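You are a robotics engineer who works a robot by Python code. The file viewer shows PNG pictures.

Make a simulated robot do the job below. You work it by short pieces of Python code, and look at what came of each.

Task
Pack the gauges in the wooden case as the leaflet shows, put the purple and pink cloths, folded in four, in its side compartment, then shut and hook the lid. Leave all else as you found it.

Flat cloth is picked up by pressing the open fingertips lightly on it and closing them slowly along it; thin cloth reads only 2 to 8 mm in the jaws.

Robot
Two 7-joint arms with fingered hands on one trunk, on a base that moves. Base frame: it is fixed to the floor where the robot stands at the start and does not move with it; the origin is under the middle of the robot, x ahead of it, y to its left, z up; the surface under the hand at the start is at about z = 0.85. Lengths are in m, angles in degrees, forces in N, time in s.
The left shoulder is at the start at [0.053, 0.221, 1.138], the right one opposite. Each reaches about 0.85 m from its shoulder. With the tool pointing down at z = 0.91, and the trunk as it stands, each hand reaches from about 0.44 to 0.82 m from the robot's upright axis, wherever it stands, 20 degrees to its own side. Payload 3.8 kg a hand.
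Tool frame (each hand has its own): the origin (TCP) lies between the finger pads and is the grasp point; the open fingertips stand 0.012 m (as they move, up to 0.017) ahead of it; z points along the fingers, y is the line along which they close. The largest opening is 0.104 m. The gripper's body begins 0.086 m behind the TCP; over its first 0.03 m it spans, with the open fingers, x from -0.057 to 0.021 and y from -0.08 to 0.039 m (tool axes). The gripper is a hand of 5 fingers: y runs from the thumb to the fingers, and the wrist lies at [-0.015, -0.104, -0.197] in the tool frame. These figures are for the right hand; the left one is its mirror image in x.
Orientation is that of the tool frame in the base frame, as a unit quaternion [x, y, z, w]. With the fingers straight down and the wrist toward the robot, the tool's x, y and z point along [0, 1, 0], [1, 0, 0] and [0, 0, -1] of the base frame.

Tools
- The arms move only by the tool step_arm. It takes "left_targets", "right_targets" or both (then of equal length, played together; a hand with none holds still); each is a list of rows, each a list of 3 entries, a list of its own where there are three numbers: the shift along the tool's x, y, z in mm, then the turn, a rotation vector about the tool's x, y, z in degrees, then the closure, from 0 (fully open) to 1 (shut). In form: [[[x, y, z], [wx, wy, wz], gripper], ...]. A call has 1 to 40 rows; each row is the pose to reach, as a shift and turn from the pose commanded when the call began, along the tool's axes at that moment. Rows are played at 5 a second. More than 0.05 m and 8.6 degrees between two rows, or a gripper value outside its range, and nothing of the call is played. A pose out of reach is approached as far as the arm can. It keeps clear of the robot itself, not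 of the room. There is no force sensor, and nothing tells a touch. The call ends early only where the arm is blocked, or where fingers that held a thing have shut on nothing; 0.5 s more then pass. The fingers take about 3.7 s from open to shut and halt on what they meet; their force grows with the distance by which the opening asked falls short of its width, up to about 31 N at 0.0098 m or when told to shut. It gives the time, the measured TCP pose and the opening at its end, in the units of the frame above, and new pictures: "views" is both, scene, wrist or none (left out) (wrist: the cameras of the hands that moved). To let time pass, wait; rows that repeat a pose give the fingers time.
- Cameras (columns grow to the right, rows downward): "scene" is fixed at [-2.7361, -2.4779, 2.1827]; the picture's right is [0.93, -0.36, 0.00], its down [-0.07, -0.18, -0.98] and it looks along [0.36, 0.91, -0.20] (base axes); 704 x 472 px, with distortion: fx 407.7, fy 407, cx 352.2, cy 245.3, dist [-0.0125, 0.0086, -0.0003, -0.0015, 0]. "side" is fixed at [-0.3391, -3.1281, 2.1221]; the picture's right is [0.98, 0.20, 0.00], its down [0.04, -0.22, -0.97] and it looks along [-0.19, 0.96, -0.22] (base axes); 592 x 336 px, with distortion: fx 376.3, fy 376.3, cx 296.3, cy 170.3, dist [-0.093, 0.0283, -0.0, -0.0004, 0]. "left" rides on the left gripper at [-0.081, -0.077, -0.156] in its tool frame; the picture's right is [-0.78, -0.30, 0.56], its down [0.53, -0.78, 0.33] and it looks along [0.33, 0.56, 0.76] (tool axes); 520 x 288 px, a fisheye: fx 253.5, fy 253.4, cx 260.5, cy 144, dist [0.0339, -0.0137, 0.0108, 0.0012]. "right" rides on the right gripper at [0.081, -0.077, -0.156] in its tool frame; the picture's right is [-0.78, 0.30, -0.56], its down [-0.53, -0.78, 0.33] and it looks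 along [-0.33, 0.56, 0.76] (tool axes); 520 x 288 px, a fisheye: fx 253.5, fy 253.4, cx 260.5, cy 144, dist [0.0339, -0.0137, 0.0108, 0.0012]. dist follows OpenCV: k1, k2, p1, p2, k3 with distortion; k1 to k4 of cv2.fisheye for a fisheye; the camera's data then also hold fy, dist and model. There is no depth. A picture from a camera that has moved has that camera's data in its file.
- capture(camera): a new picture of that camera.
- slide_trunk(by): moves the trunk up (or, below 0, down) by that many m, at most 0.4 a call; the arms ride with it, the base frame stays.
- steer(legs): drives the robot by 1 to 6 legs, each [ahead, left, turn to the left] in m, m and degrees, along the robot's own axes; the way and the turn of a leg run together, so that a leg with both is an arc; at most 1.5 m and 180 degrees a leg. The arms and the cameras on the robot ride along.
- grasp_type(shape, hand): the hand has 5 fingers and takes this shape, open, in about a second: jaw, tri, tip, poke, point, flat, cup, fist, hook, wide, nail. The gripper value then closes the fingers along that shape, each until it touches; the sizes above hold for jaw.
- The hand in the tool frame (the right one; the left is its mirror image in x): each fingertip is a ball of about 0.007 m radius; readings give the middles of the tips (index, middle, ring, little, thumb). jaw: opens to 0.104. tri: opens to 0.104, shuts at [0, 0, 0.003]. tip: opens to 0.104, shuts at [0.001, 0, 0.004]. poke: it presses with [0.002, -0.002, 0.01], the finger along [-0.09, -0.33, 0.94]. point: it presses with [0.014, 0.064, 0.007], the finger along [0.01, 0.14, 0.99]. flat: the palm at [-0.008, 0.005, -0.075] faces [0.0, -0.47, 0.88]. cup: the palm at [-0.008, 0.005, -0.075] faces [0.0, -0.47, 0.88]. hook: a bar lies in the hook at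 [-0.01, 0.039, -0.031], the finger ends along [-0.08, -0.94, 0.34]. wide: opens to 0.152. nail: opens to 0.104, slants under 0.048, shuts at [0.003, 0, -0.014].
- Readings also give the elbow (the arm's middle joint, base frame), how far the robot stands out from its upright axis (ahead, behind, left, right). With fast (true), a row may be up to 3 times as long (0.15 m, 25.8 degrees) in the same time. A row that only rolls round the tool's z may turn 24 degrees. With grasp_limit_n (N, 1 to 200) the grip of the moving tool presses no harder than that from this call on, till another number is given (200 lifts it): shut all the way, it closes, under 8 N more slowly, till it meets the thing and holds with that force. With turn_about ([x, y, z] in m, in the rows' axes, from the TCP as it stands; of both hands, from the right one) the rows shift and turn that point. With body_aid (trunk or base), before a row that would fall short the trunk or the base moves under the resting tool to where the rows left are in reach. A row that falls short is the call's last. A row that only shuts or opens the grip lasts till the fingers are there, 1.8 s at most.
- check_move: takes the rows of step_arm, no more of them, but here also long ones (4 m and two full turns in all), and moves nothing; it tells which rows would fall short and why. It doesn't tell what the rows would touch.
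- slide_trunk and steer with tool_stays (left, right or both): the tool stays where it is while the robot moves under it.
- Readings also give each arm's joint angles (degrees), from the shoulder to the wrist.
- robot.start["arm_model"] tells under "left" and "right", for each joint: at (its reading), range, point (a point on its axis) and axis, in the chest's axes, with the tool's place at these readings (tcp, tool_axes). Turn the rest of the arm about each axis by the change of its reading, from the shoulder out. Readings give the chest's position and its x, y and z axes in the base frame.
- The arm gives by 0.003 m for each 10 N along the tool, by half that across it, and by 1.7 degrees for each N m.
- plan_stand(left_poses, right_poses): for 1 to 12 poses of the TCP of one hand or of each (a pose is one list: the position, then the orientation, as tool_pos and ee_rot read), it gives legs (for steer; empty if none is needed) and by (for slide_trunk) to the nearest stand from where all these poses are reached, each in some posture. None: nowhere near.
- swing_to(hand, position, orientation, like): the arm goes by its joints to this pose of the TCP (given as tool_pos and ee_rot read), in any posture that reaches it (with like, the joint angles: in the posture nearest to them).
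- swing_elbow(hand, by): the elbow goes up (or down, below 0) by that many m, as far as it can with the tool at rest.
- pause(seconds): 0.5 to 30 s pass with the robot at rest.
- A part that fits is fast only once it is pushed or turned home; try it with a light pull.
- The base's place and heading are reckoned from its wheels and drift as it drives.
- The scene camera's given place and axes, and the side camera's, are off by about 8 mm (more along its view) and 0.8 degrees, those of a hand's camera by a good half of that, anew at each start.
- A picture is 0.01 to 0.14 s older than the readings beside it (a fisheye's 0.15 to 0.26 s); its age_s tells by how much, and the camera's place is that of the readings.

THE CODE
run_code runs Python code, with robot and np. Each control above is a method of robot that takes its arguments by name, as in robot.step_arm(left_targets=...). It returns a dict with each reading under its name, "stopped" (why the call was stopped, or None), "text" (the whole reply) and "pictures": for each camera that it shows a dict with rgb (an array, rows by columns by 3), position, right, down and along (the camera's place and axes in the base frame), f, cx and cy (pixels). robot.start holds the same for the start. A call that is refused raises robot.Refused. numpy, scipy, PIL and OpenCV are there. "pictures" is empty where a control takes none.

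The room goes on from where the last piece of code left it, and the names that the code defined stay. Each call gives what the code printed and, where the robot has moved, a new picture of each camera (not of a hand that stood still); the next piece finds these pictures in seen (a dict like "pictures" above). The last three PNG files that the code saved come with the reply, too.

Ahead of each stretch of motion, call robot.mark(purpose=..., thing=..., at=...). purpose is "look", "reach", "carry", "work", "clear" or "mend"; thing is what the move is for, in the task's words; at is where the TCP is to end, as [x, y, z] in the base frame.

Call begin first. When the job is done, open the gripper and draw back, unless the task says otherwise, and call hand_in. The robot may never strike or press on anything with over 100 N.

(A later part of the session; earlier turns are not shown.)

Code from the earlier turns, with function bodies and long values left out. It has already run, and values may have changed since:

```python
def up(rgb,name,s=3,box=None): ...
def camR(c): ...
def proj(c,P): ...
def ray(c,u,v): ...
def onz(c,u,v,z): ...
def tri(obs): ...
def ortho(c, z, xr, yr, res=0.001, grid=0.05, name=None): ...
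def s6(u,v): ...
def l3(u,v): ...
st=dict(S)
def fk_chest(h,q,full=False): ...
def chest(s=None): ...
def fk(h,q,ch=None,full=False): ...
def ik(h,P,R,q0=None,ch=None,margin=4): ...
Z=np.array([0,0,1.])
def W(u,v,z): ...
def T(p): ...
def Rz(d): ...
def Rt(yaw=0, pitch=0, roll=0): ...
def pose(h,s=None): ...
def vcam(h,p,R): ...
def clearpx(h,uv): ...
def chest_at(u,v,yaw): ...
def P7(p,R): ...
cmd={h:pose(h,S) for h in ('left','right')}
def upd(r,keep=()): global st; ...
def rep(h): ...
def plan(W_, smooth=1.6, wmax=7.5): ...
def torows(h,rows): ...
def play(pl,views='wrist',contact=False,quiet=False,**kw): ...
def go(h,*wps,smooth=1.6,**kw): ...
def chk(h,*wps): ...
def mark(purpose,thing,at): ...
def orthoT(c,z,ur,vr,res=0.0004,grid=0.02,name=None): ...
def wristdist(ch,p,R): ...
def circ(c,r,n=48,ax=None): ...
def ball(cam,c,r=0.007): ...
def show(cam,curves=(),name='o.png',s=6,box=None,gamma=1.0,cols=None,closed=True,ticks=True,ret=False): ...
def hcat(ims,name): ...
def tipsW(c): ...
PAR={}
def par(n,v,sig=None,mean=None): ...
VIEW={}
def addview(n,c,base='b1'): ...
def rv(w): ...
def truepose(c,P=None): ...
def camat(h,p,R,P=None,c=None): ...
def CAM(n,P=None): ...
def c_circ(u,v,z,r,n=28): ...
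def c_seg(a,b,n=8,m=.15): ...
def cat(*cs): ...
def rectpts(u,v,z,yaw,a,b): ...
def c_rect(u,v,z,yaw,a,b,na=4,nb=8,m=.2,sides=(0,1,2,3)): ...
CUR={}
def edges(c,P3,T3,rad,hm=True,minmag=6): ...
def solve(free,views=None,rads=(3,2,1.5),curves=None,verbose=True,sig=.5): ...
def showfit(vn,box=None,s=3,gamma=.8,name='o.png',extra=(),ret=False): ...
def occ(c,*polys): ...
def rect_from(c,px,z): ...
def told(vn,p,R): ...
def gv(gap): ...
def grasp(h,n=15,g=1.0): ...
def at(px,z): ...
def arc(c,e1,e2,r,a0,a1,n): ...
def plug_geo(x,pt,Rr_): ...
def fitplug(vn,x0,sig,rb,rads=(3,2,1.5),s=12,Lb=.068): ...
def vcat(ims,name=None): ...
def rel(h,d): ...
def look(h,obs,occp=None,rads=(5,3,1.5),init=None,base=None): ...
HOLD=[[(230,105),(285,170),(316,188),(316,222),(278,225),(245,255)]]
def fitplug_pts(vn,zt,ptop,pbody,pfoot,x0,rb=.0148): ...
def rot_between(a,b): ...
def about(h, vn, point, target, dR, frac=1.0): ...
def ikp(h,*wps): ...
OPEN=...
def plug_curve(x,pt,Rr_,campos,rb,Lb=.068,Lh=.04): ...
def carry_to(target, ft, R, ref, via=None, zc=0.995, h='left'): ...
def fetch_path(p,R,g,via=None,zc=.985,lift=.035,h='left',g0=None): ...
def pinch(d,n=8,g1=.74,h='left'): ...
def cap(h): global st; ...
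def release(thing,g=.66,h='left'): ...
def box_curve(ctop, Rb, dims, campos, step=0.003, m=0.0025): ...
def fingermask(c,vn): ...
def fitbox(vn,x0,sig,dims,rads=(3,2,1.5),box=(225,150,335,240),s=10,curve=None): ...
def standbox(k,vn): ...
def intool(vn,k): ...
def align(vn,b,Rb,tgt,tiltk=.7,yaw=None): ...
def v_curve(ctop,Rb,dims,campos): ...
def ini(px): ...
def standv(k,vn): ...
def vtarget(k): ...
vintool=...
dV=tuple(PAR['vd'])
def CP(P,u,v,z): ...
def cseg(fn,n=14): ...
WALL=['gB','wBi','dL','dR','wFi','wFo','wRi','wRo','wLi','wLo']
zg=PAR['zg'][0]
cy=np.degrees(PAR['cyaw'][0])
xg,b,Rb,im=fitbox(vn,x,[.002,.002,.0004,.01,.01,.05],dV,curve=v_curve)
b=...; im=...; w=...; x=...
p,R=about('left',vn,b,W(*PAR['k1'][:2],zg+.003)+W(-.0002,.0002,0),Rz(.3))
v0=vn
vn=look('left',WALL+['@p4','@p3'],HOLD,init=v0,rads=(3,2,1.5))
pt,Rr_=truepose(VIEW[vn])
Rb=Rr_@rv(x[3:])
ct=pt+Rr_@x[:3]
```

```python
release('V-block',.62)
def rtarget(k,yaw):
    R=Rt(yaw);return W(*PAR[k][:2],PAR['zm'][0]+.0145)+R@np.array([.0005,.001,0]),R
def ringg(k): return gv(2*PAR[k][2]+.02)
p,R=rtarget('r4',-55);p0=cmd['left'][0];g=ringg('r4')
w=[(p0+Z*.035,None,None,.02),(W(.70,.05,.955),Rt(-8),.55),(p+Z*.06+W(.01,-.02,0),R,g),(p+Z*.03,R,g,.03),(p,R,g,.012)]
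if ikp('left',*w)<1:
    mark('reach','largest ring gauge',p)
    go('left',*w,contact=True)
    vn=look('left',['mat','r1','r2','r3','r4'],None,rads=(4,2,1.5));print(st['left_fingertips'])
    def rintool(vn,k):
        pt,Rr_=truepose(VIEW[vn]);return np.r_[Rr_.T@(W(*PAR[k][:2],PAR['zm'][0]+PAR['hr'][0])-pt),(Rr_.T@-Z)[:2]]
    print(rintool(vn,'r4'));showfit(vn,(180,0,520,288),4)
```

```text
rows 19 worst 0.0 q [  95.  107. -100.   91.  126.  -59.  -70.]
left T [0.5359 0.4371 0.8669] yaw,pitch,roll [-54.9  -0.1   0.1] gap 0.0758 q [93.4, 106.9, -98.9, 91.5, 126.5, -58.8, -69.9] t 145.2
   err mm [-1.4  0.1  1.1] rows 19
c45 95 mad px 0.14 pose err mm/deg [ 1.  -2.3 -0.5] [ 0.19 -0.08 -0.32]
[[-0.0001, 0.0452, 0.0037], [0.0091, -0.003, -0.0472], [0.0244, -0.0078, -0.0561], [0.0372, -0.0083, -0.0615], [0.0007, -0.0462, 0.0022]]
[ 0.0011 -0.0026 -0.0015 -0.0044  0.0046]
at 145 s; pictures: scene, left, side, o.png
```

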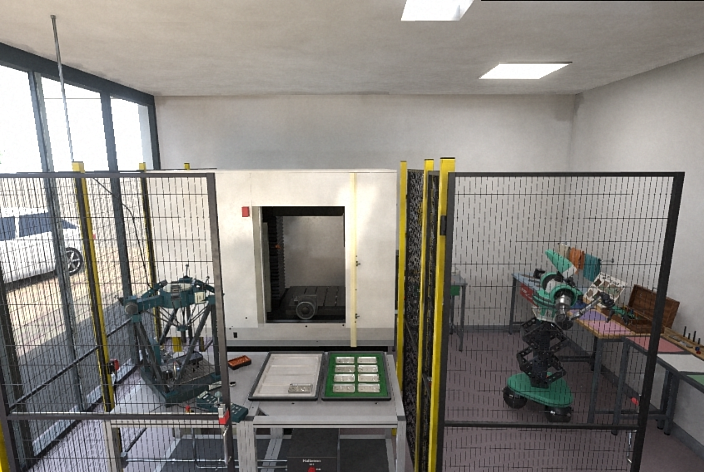

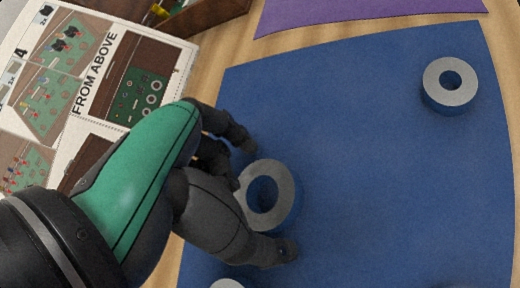

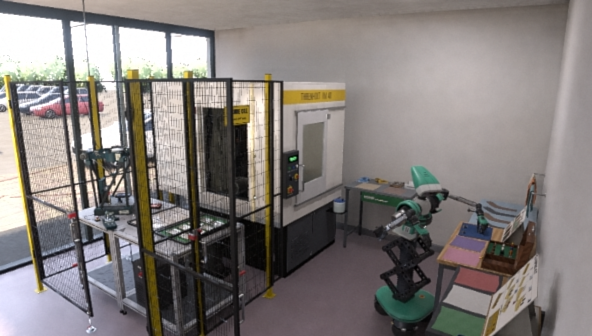

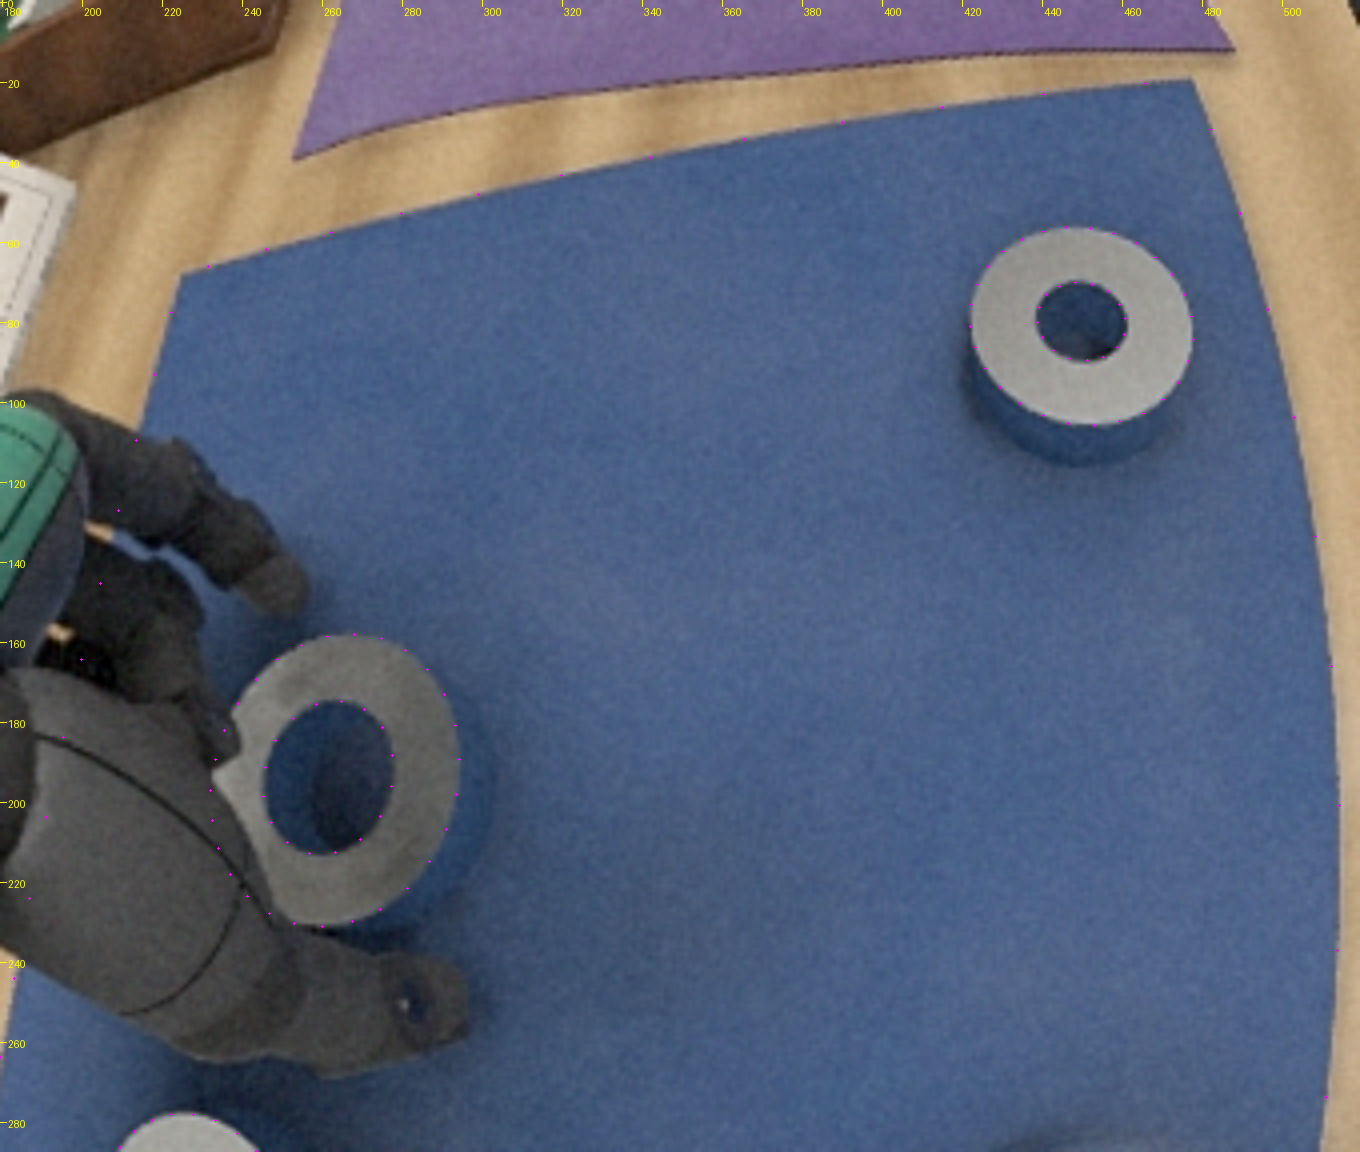

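```python
def ring_curve(ctop,Rb,dims,campos):
    ro,ri,h=dims
    return cat(arc(ctop,Rb[:,0],Rb[:,1],ro,0,352,45),arc(ctop,Rb[:,0],Rb[:,1],ri,0,348,30))
def fitring(vn,x0,sig,k):
    x,b,Rb,im=fitbox(vn,x0,list(sig)+[1e-4],(PAR[k][2],PAR[k][3],PAR['hr'][0]),curve=ring_curve,box=(225,145,325,245),s=9)
    return x,b,Rb,im
def ring_pick(k,vn,obs,n=14):
    x=rintool(vn,k)
    pinch([x[0]+.0003,x[1]+.0007,x[2]+.003],n=n,g1=gv(2*PAR[k][2]+.01))
    v=look('left',obs,None,init=vn,rads=(3,1.5));x=rintool(v,k);print(x)
    return fitring(v,[*x[:3],-x[4],x[3],0],[.002,.002,.0003,.01,.01],k)
xg,b,Rb,im=ring_pick('r4',vn,['mat','r1','r3']);im.save('g.png')
```

```text
left T [0.5362 0.4391 0.8652] yaw,pitch,roll [-54.9  -0.1   0.1] gap 0.0499 q [93.4, 106.8, -99.2, 91.1, 126.8, -58.7, -70.4] t 147.4
   err mm [-1.2 -0.2  0.9] rows 2
[[-0.0009, 0.0311, 0.0045], [0.0088, -0.0034, -0.053], [0.0247, -0.0076, -0.0611], [0.0356, -0.0083, -0.0657], [0.0002, -0.0327, 0.0025]]
c46 67 mad px 0.19 pose err mm/deg [ 0.9 -2.1 -1.6] [ 0.04 -0.06 -0.19]
[-0.0003 -0.0008 -0.0042 -0.0034  0.0021]
c46 top in tool mm [-0.4588 -1.2691 -4.2186] rot deg [-0.2021 -0.1926 -0.    ] foot [0.5359 0.4378 0.8513] down [ 0.0008 -0.0011 -1.    ] yaw -55.05
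at 147 s; pictures: scene, left, side, g.png
```

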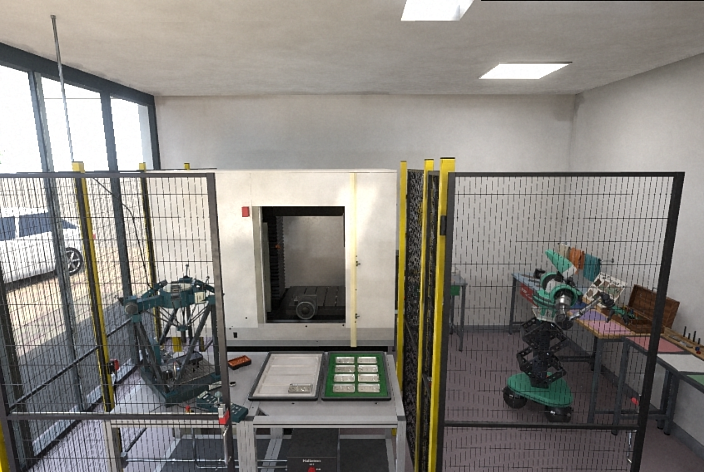

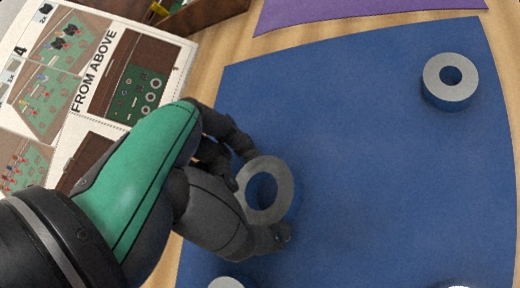

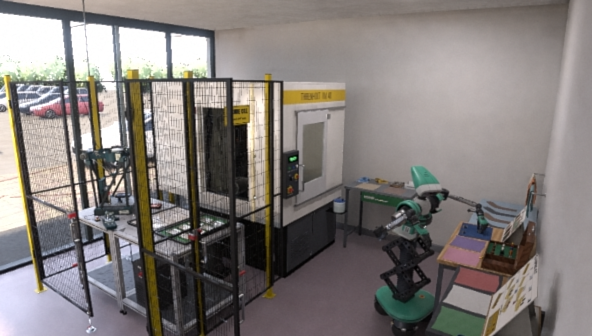

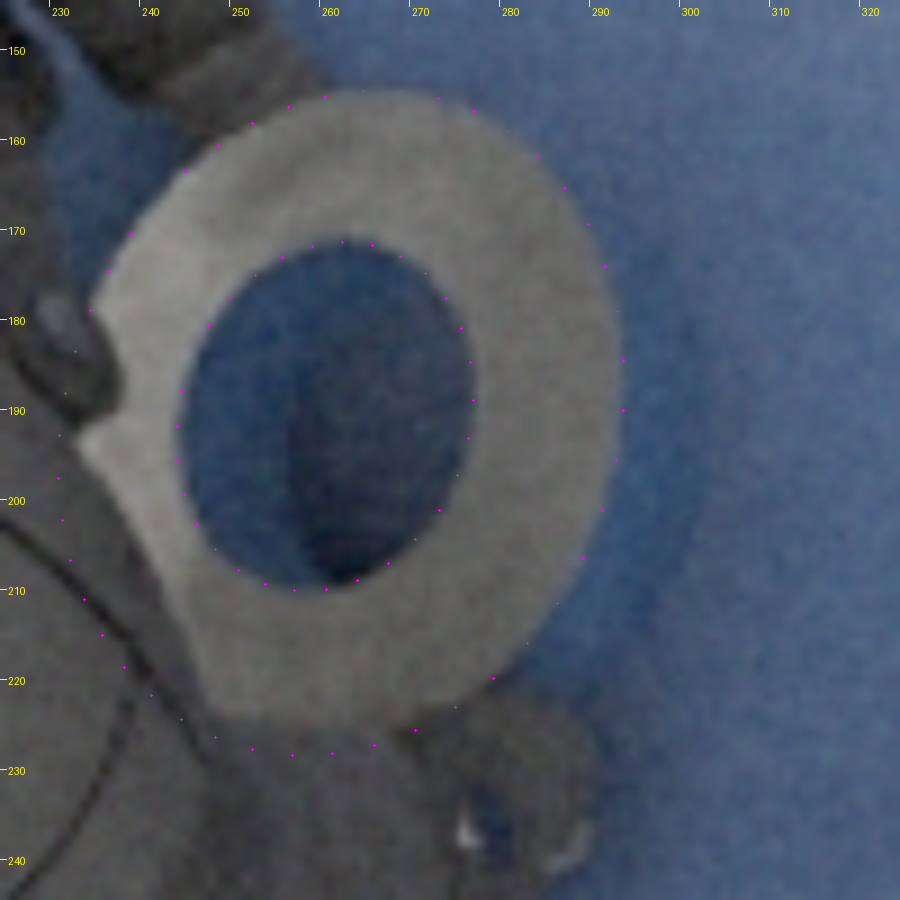

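```python
hr=PAR['hr'][0];zp=zg+PAR['hp'][0]
def ring_carry(k,pk,yaw,via,obs,name,ref='c44'):
    R=Rt(yaw);ft=xg[:3]+rv(xg[3:])[:,2]*hr
    w=carry_to(W(*PAR[pk][:2],zp+.006),ft,R,ref,via=via,zc=.948)
    if ikp('left',*w)>1: raise Exception('reach')
    mark('carry',name,w[-1][0]-Z*.025)
    go('left',*w,contact=True)
    vn=look('left',obs,[[(225,145),(305,145),(305,250),(235,260)]],init=ref,rads=(4,2,1.5));print(st['left_fingertips'])
    x,b,Rb,im=fitring(vn,xg,[.002,.002,.0004,.03,.08],k)
    print('offset',T(W(*PAR[pk][:2],zp)-b)*1000)
    hcat([im,show(CAM(vn),[circ(W(*PAR[pk][:2],zp),PAR[pk][2]),circ(b,PAR[k][3],48,(Rb[:,0],Rb[:,1]))],cols=['magenta','cyan'],s=9,box=(225,145,325,245),gamma=.6,ret=True)],'g.png')
    showfit(vn,None,3,.7,name='h.png')
    return vn,x,b,Rb
vn,x,b,Rb=ring_carry('r4','p4',-55,W(.61,.2,0),WALL+['p3','p2','orgIn'],'largest ring gauge')
```

```text
rows 21 worst 0.0 q [ 95.  42. -90.  83.  87. -50.   1.]
left T [ 0.6798 -0.0382  0.9106] yaw,pitch,roll [-55.   -0.3   0. ] gap 0.0491 q [93.9, 42.0, -88.5, 83.3, 86.0, -51.3, 1.3] t 151.9
   err mm [ 0.7  0.1 -0.8] rows 21
c47 59 mad px 0.35 pose err mm/deg [-0.5 -2.   1.2] [ 0.07 -0.14  0.02]
[[-0.0009, 0.0311, 0.0045], [0.0096, -0.0017, -0.059], [0.0249, -0.0041, -0.0663], [0.0374, -0.0059, -0.0706], [-0.0013, -0.0328, 0.0033]]
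c47 top in tool mm [-0.7367 -1.3123 -4.1517] rot deg [ 0.0026 -1.2845 -0.    ] foot [ 0.6777 -0.0397  0.8994] down [-0.0194 -0.0056 -0.9998] yaw -54.97
offset [ 0.5382  2.2675 -6.3306]
at 152 s; pictures: scene, left, side, g.png, h.png
```

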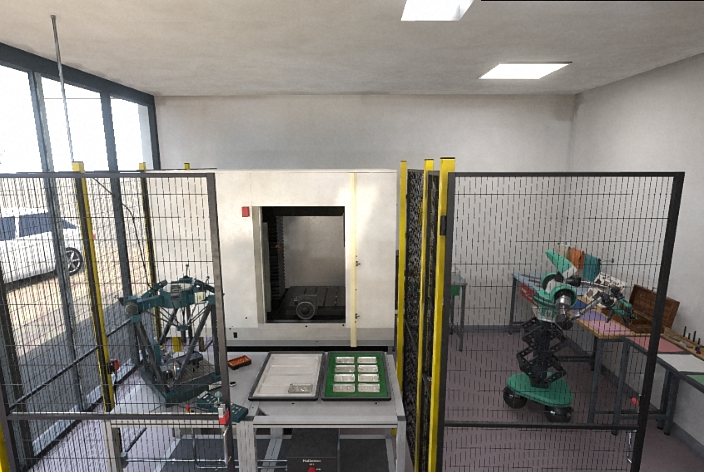

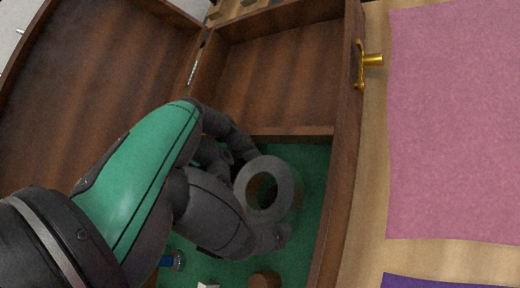

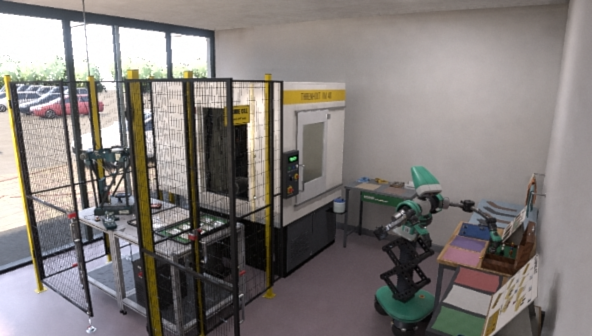

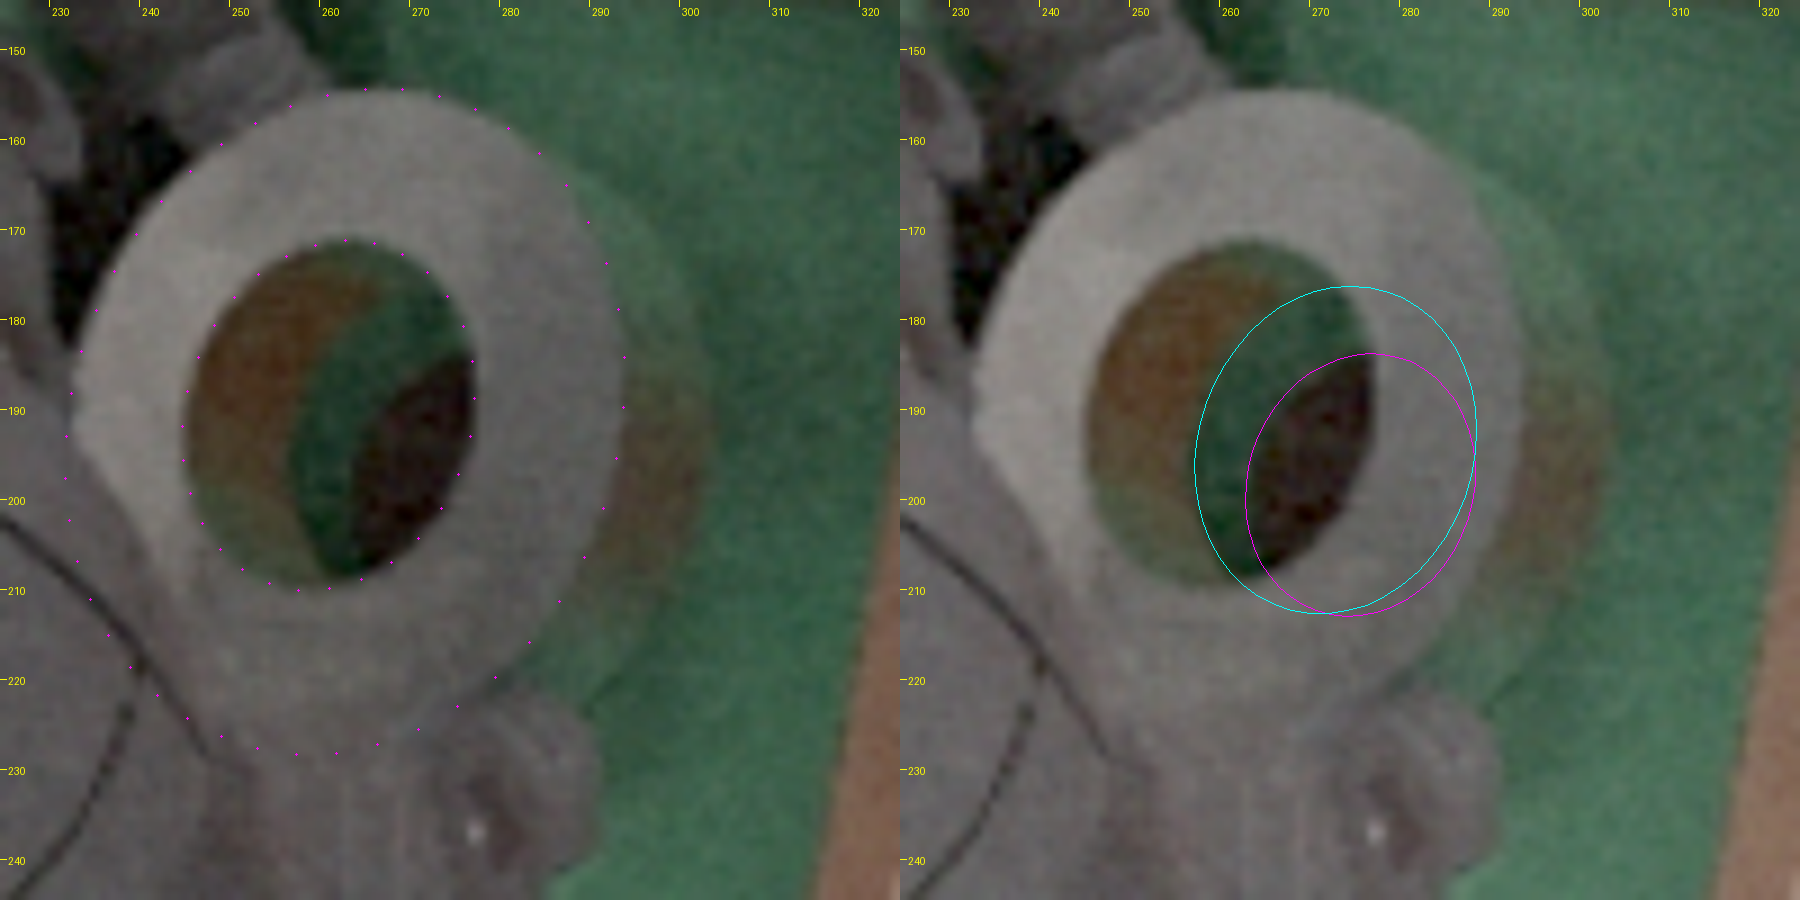

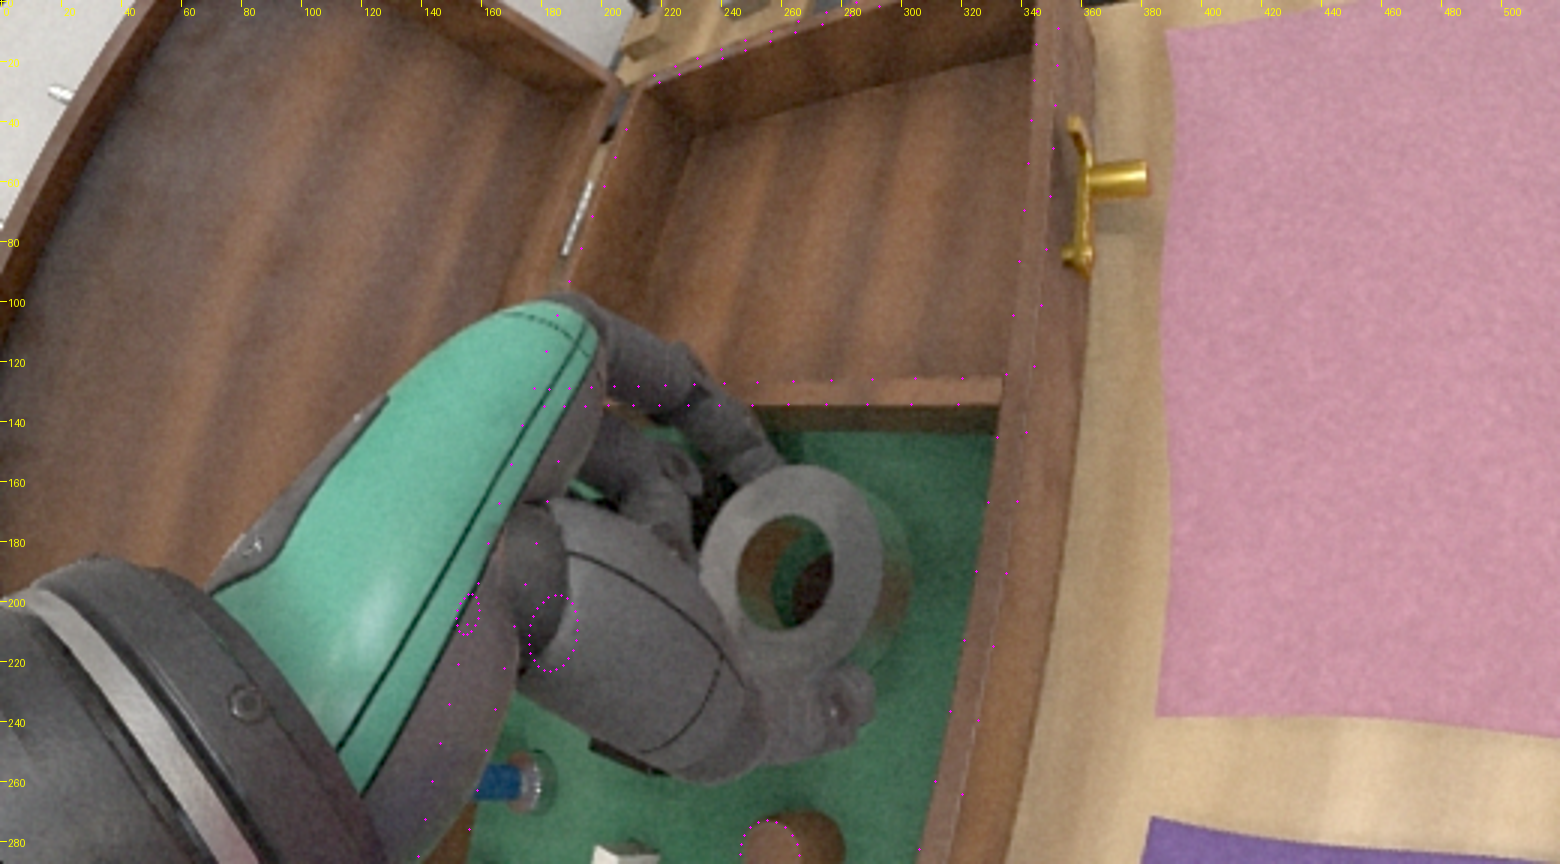

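```python
def ring_down(k,pk,vn,b,obs,corr=(0,0),end=.0015):
    d=W(*PAR[pk][:2],zp)+W(*corr,0)-b
    go('left',(rel('left',d+Z*.002),None,None,.003),(rel('left',d-Z*(zp-zg-end)),None,None,.004),contact=True)
    v=look('left',obs,[[(225,145),(305,145),(305,250),(235,260)]],init=vn,rads=(3,2,1.5));print(st['left_fingertips'])
    x2,b2,Rb2,im=fitring(v,x,[.002,.002,.002,.03,.08],k)
    show(CAM(v),[circ(W(*PAR[pk][:2],zp),PAR[pk][2]),circ(b2+Z*hr,PAR[k][2])],s=6,box=(200,110,360,270),gamma=.6,name='g.png')
    return v
vn=ring_down('r4','p4',vn,b,WALL+['@p3'],(-.0002,0))
```

```text
left T [ 0.68   -0.0357  0.8864] yaw,pitch,roll [-55.   -0.4  -0.1] gap 0.0491 q [92.5, 42.0, -90.4, 82.9, 85.6, -48.4, 0.9] t 153.9
   err mm [ 0.5  0.3 -0.1] rows 9
c48 52 mad px 0.31 pose err mm/deg [-0.2 -1.9  0.9] [ 0.1  -0.29 -0.07]
[[-0.0009, 0.0311, 0.0045], [0.0096, -0.0017, -0.059], [0.0249, -0.0041, -0.0663], [0.0374, -0.0059, -0.0706], [-0.0013, -0.0328, 0.0033]]
c48 top in tool mm [-0.7256 -1.213  -4.0588] rot deg [-0.3551 -0.7    -0.    ] foot [ 0.6783 -0.0372  0.8748] down [-0.0069 -0.0043 -1.    ] yaw -55.06
at 154 s; pictures: scene, left, side, g.png
```

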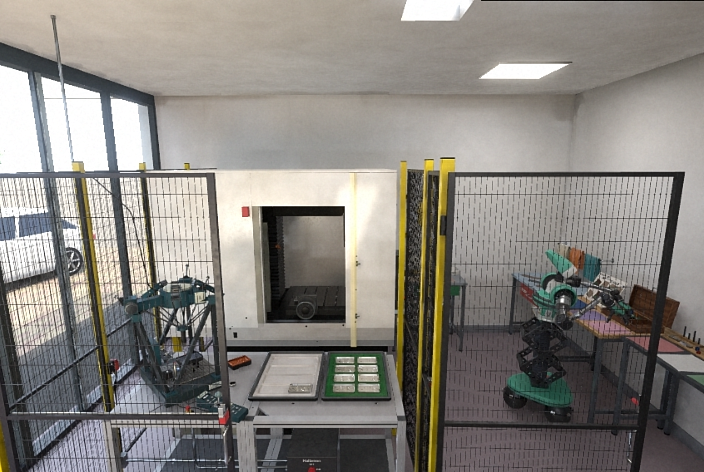

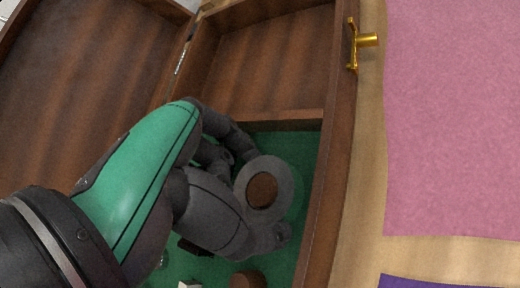

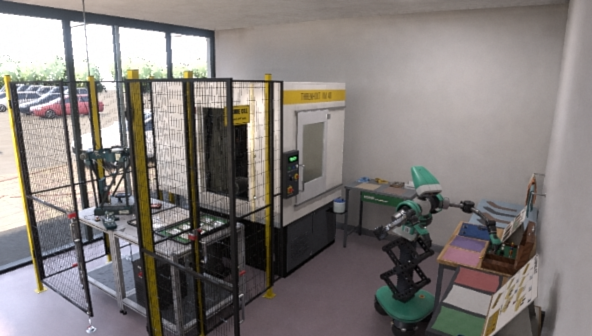

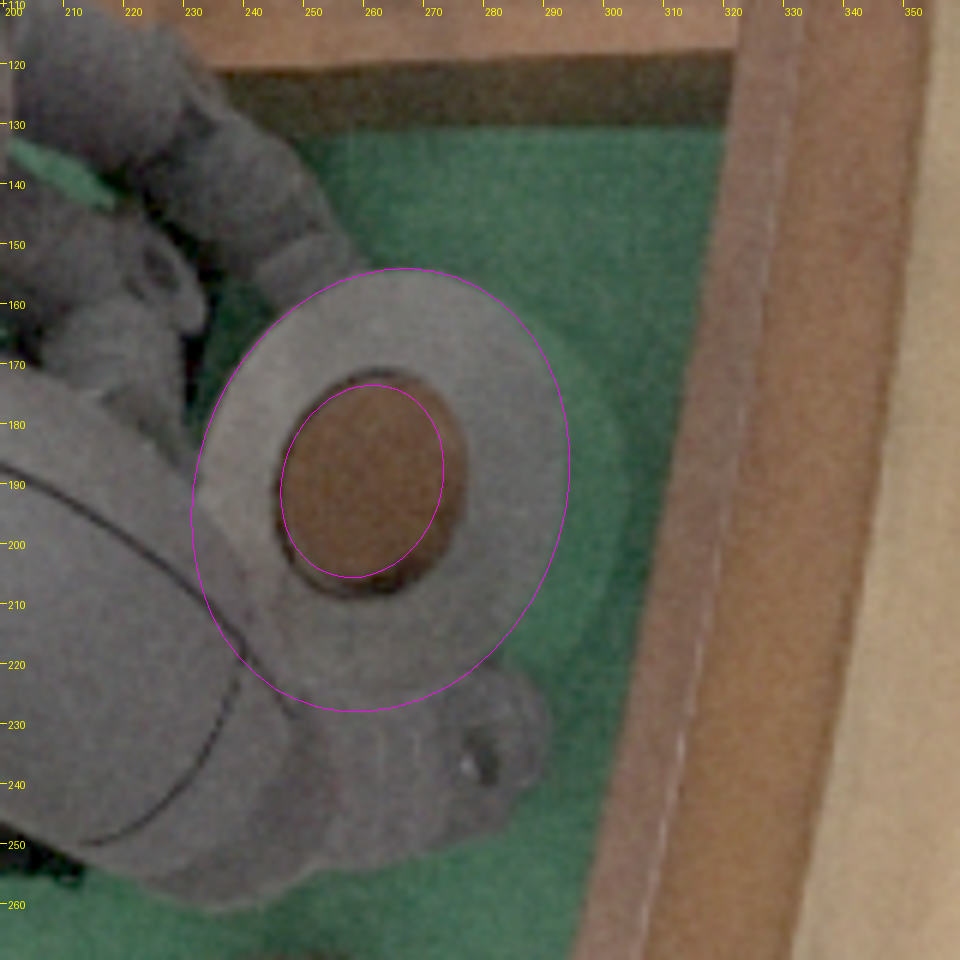

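```python
def ring_fetch(k,yaw,name,obs,via=None):
    p,R=rtarget(k,yaw);p0=cmd['left'][0];g=ringg(k);p=p+W(0,.001,-.0005)
    w=[(p0+Z*.033,None,None,.018),(np.r_[p0[:2]*.85+p[:2]*.15,.945],None,None)]+([via] if via else [])+[(p+Z*.06+W(.01,-.02,0),R,g),(p+Z*.03,R,g,.03),(p,R,g,.012)]
    if ikp('left',*w)>1: raise Exception('reach')
    mark('reach',name,p)
    go('left',*w,contact=True)
    vn=look('left',obs,None,rads=(4,2,1.5));print(st['left_fingertips'])
    print(rintool(vn,k));showfit(vn,(180,0,520,288),3,name='a.png');return vn
release('largest ring gauge',gv(2*PAR['r4'][2]+.009))
vn=ring_fetch('r3',-55,'second-largest ring gauge',['mat','r1','r2','r3'])
xx=rintool(vn,'r3')
if np.abs(xx[:2]).max()<.005 and -.007<xx[2]<.002:
    xg,b,Rb,im=ring_pick('r3',vn,['mat','r1','r2']);im.save('g.png')
```

```text
rows 22 worst 0.0 q [ 92.  99. -99.  66. 136. -70. -86.]
left T [0.5444 0.5334 0.867 ] yaw,pitch,roll [-54.9  -0.2   0.1] gap 0.072 q [88.6, 100.0, -96.3, 66.7, 136.2, -69.4, -86.3] t 160.3
   err mm [-1.4  0.7  1.7] rows 22
c49 84 mad px 0.17 pose err mm/deg [ 1.4 -2.6 -1.4] [ 0.1   0.   -0.33]
[[-0.0005, 0.043, 0.0041], [0.0092, -0.004, -0.0483], [0.0246, -0.0065, -0.0547], [0.0359, -0.0083, -0.0618], [-0.0003, -0.044, 0.003]]
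[ 0.     -0.0018 -0.0023 -0.0029  0.0055]
left T [0.5433 0.5345 0.8662] yaw,pitch,roll [-54.9  -0.2   0.1] gap 0.043 q [88.6, 100.0, -96.4, 66.6, 136.3, -69.4, -86.6] t 162.6
   err mm [-2.1  0.7  1.6] rows 2
[[0.0002, 0.0284, 0.0038], [0.0092, -0.0044, -0.0514], [0.0247, -0.007, -0.0603], [0.0357, -0.0084, -0.066], [-0.0002, -0.0292, 0.0031]]
c50 54 mad px 0.25 pose err mm/deg [ 1.6 -1.9 -1.4] [ 0.14  0.1  -0.12]
[-0.0003  0.0001 -0.0031 -0.0014  0.0065]
c50 top in tool mm [ 0.103  -0.7765 -3.1005] rot deg [-0.3971 -0.2106 -0.    ] foot [0.5446 0.5333 0.8513] down [-0.0017 -0.0016 -1.    ] yaw -54.98
at 163 s; pictures: scene, left, side, a.png, g.png
```

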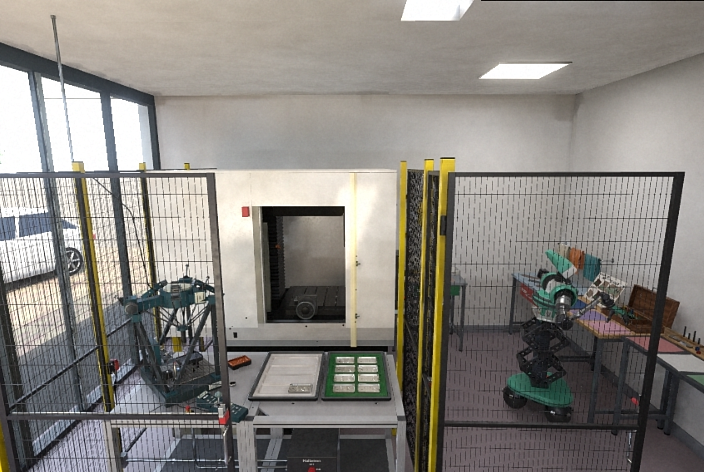

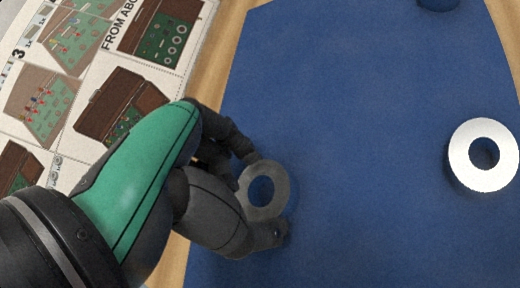

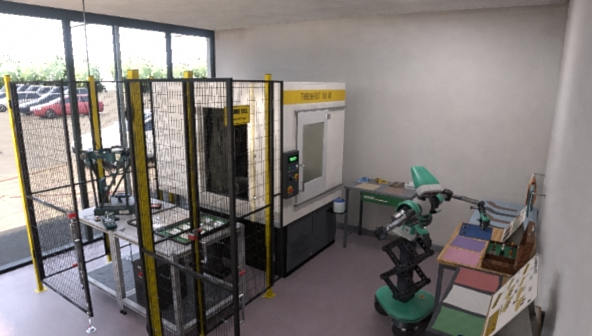

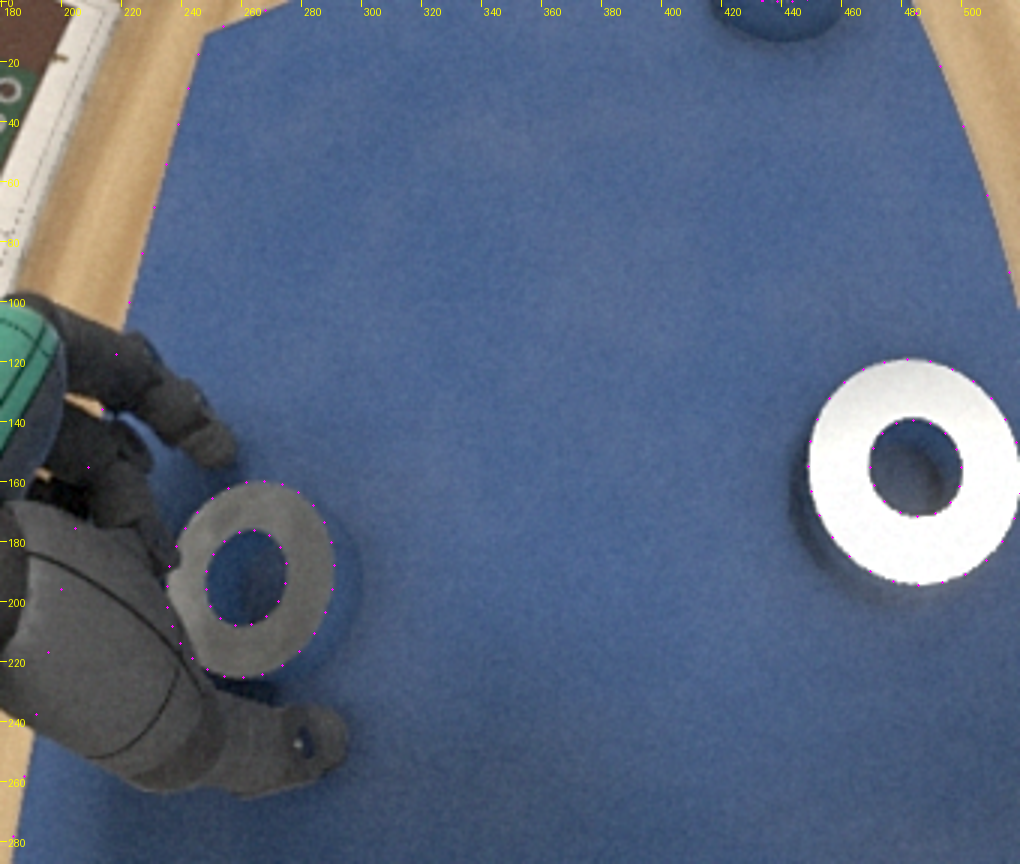

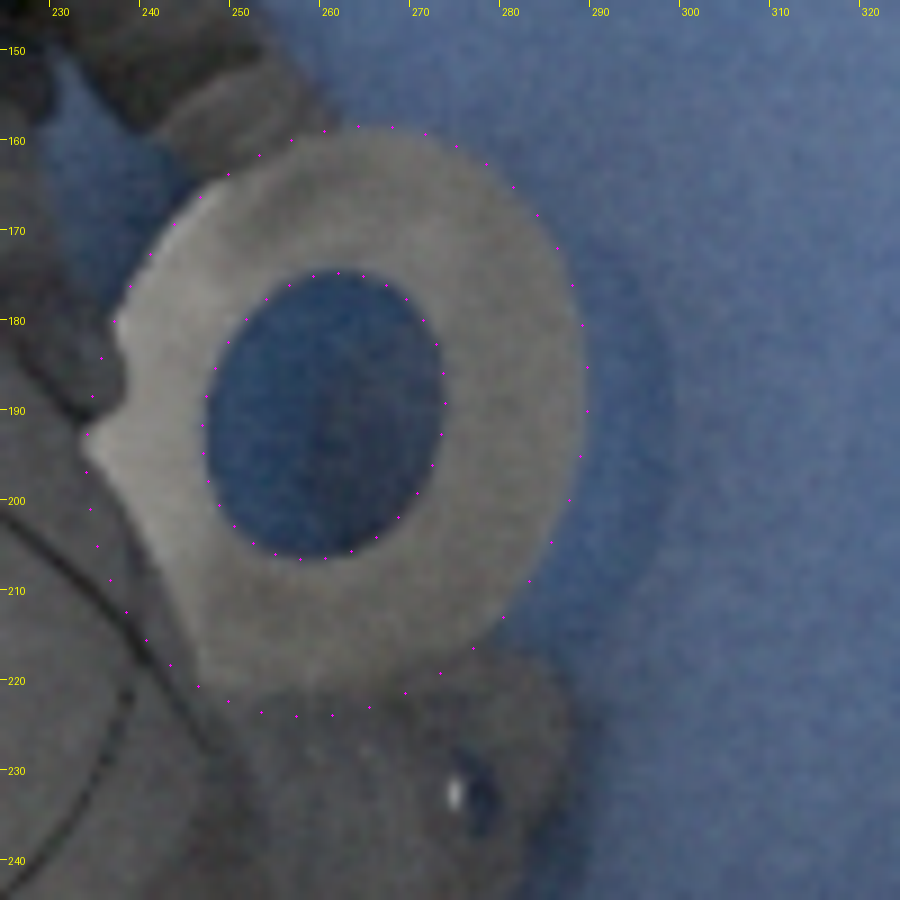

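```python
par('rin4',[*PAR['p4'][:2],zg+hr],[.001,.001,.001]);CUR['rin4']=lambda P:c_circ(*P['rin4'],PAR['r4'][2],36)
CUR['@p2']=CUR['p2'];CUR['@p1']=CUR['p1']
vn,x,b,Rb=ring_carry('r3','p3',-52,W(.61,.27,0),WALL+['@p2','orgIn'],'second-largest ring gauge',ref='c48')
```

```text
rows 22 worst 0.0 q [ 92.  54. -86.  90.  87. -52.  -2.]
left T [0.6799 0.0372 0.9109] yaw,pitch,roll [-52.   -0.2   0. ] gap 0.0421 q [92.2, 53.6, -86.6, 89.7, 87.2, -51.5, -1.5] t 167.5
   err mm [ 0.1  0.1 -0.8] rows 22
c51 81 mad px 0.17 pose err mm/deg [ 0.1 -1.4 -0.6] [ 0.05 -0.17 -0.06]
[[0.0002, 0.0284, 0.0038], [0.0094, -0.0021, -0.0592], [0.0254, -0.0043, -0.067], [0.0374, -0.0057, -0.0716], [0.0004, -0.0278, 0.0031]]
c51 top in tool mm [ 0.0926 -0.5692 -3.1169] rot deg [-0.3978 -1.3304 -0.    ] foot [0.6795 0.0361 0.8969] down [-0.0136 -0.0144 -0.9998] yaw -52.04
offset [-0.2291 -0.2969 -3.7685]
at 167 s; pictures: scene, left, side, g.png, h.png
```

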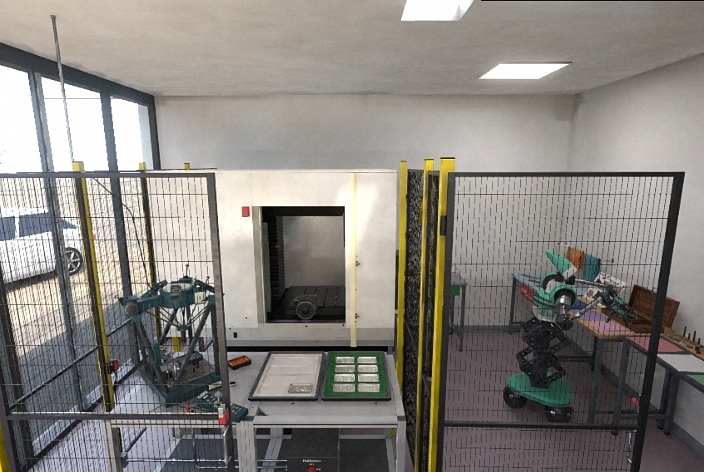

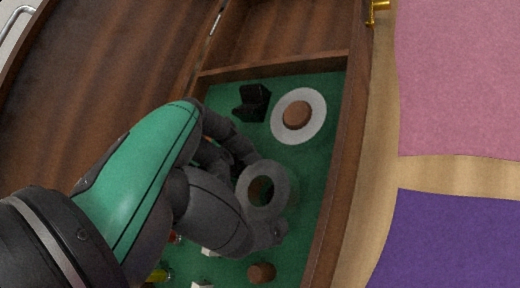

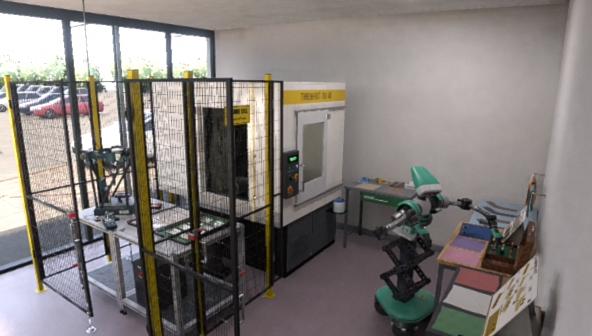

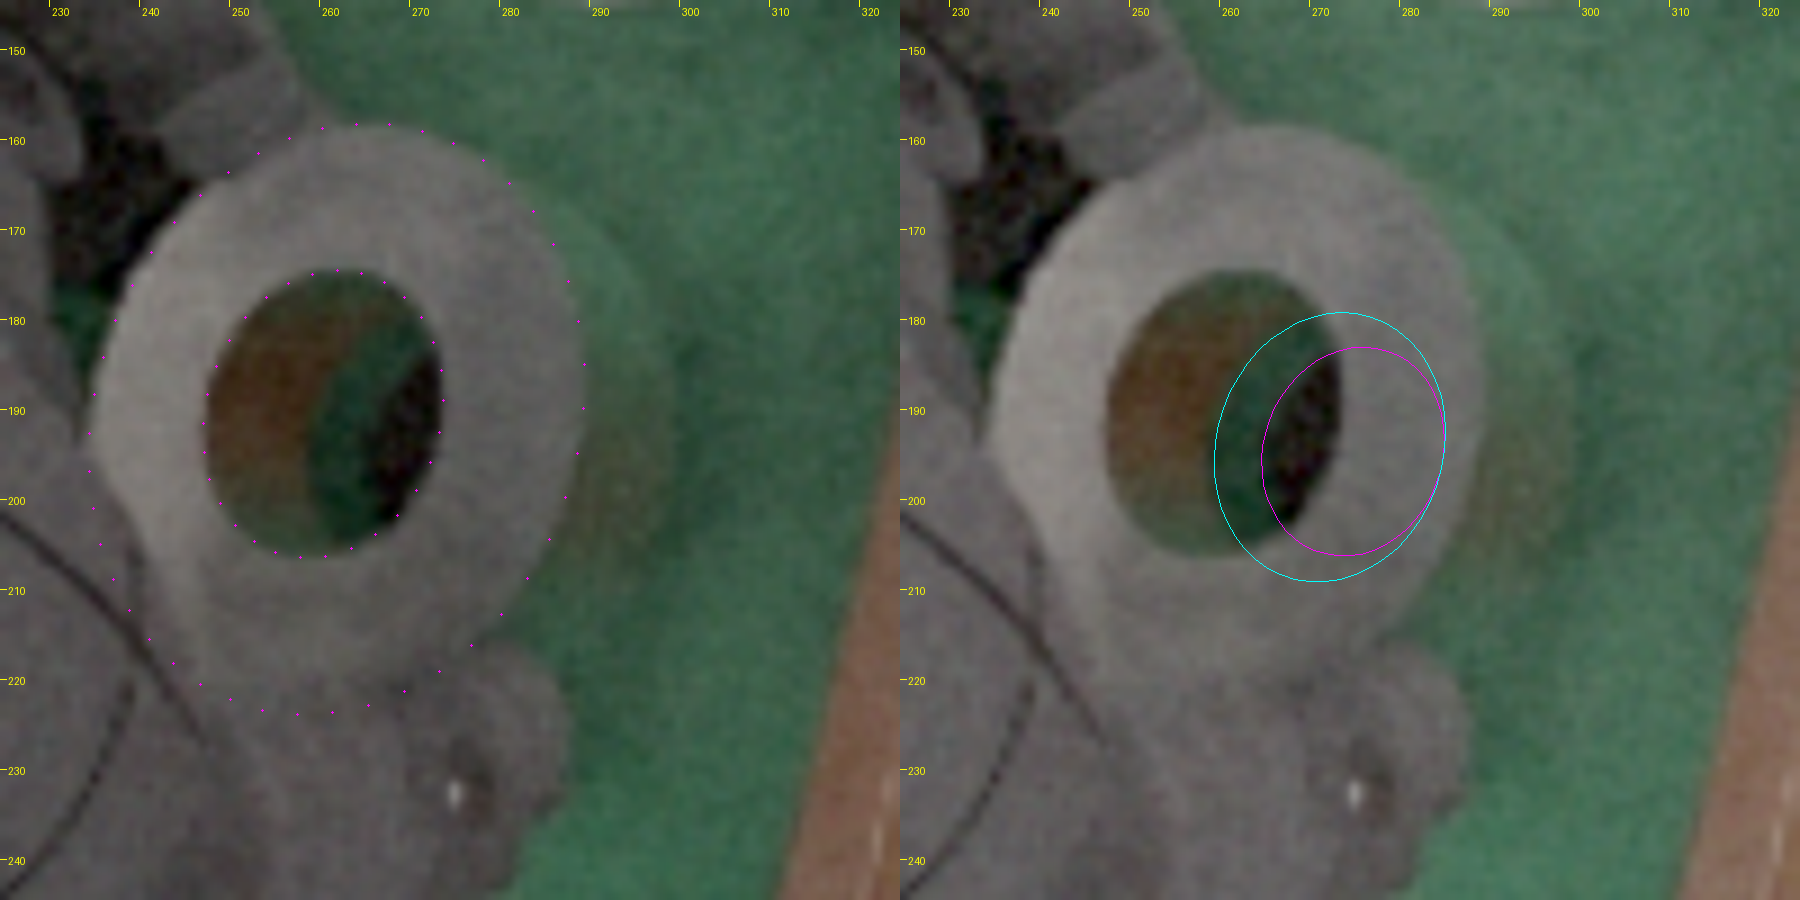

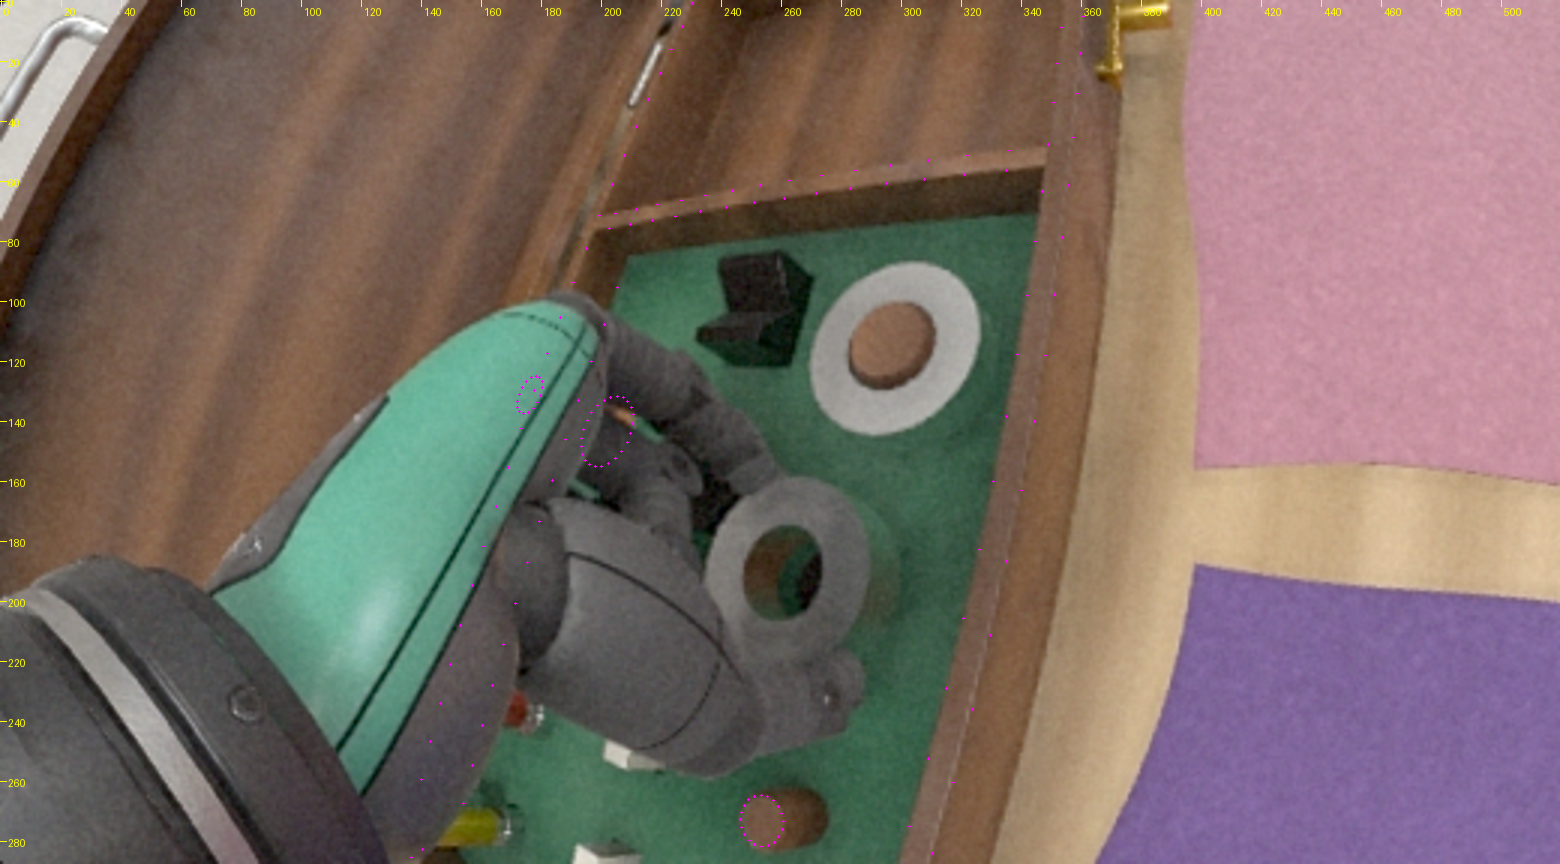

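```python
vn=ring_down('r3','p3',vn,b,WALL+['@p2','p4'])
```

```text
left T [0.6796 0.0372 0.889 ] yaw,pitch,roll [-51.9  -0.2  -0.1] gap 0.0412 q [89.9, 53.2, -87.1, 89.1, 86.0, -49.2, -1.7] t 169.4
   err mm [-0.   0.4 -0.3] rows 8
c52 93 mad px 0.21 pose err mm/deg [ 0.4 -1.7  0.2] [ 0.08 -0.33 -0.16]
[[0.0002, 0.0284, 0.0038], [0.0094, -0.0021, -0.0592], [0.0246, -0.0037, -0.0647], [0.0374, -0.0057, -0.0716], [0.0004, -0.0278, 0.0031]]
c52 top in tool mm [-0.0627 -0.754  -3.3537] rot deg [-0.2505 -1.3995 -0.    ] foot [0.6792 0.0358 0.8759] down [-0.0154 -0.0126 -0.9998] yaw -52.02
at 169 s; pictures: scene, left, side, g.png
```

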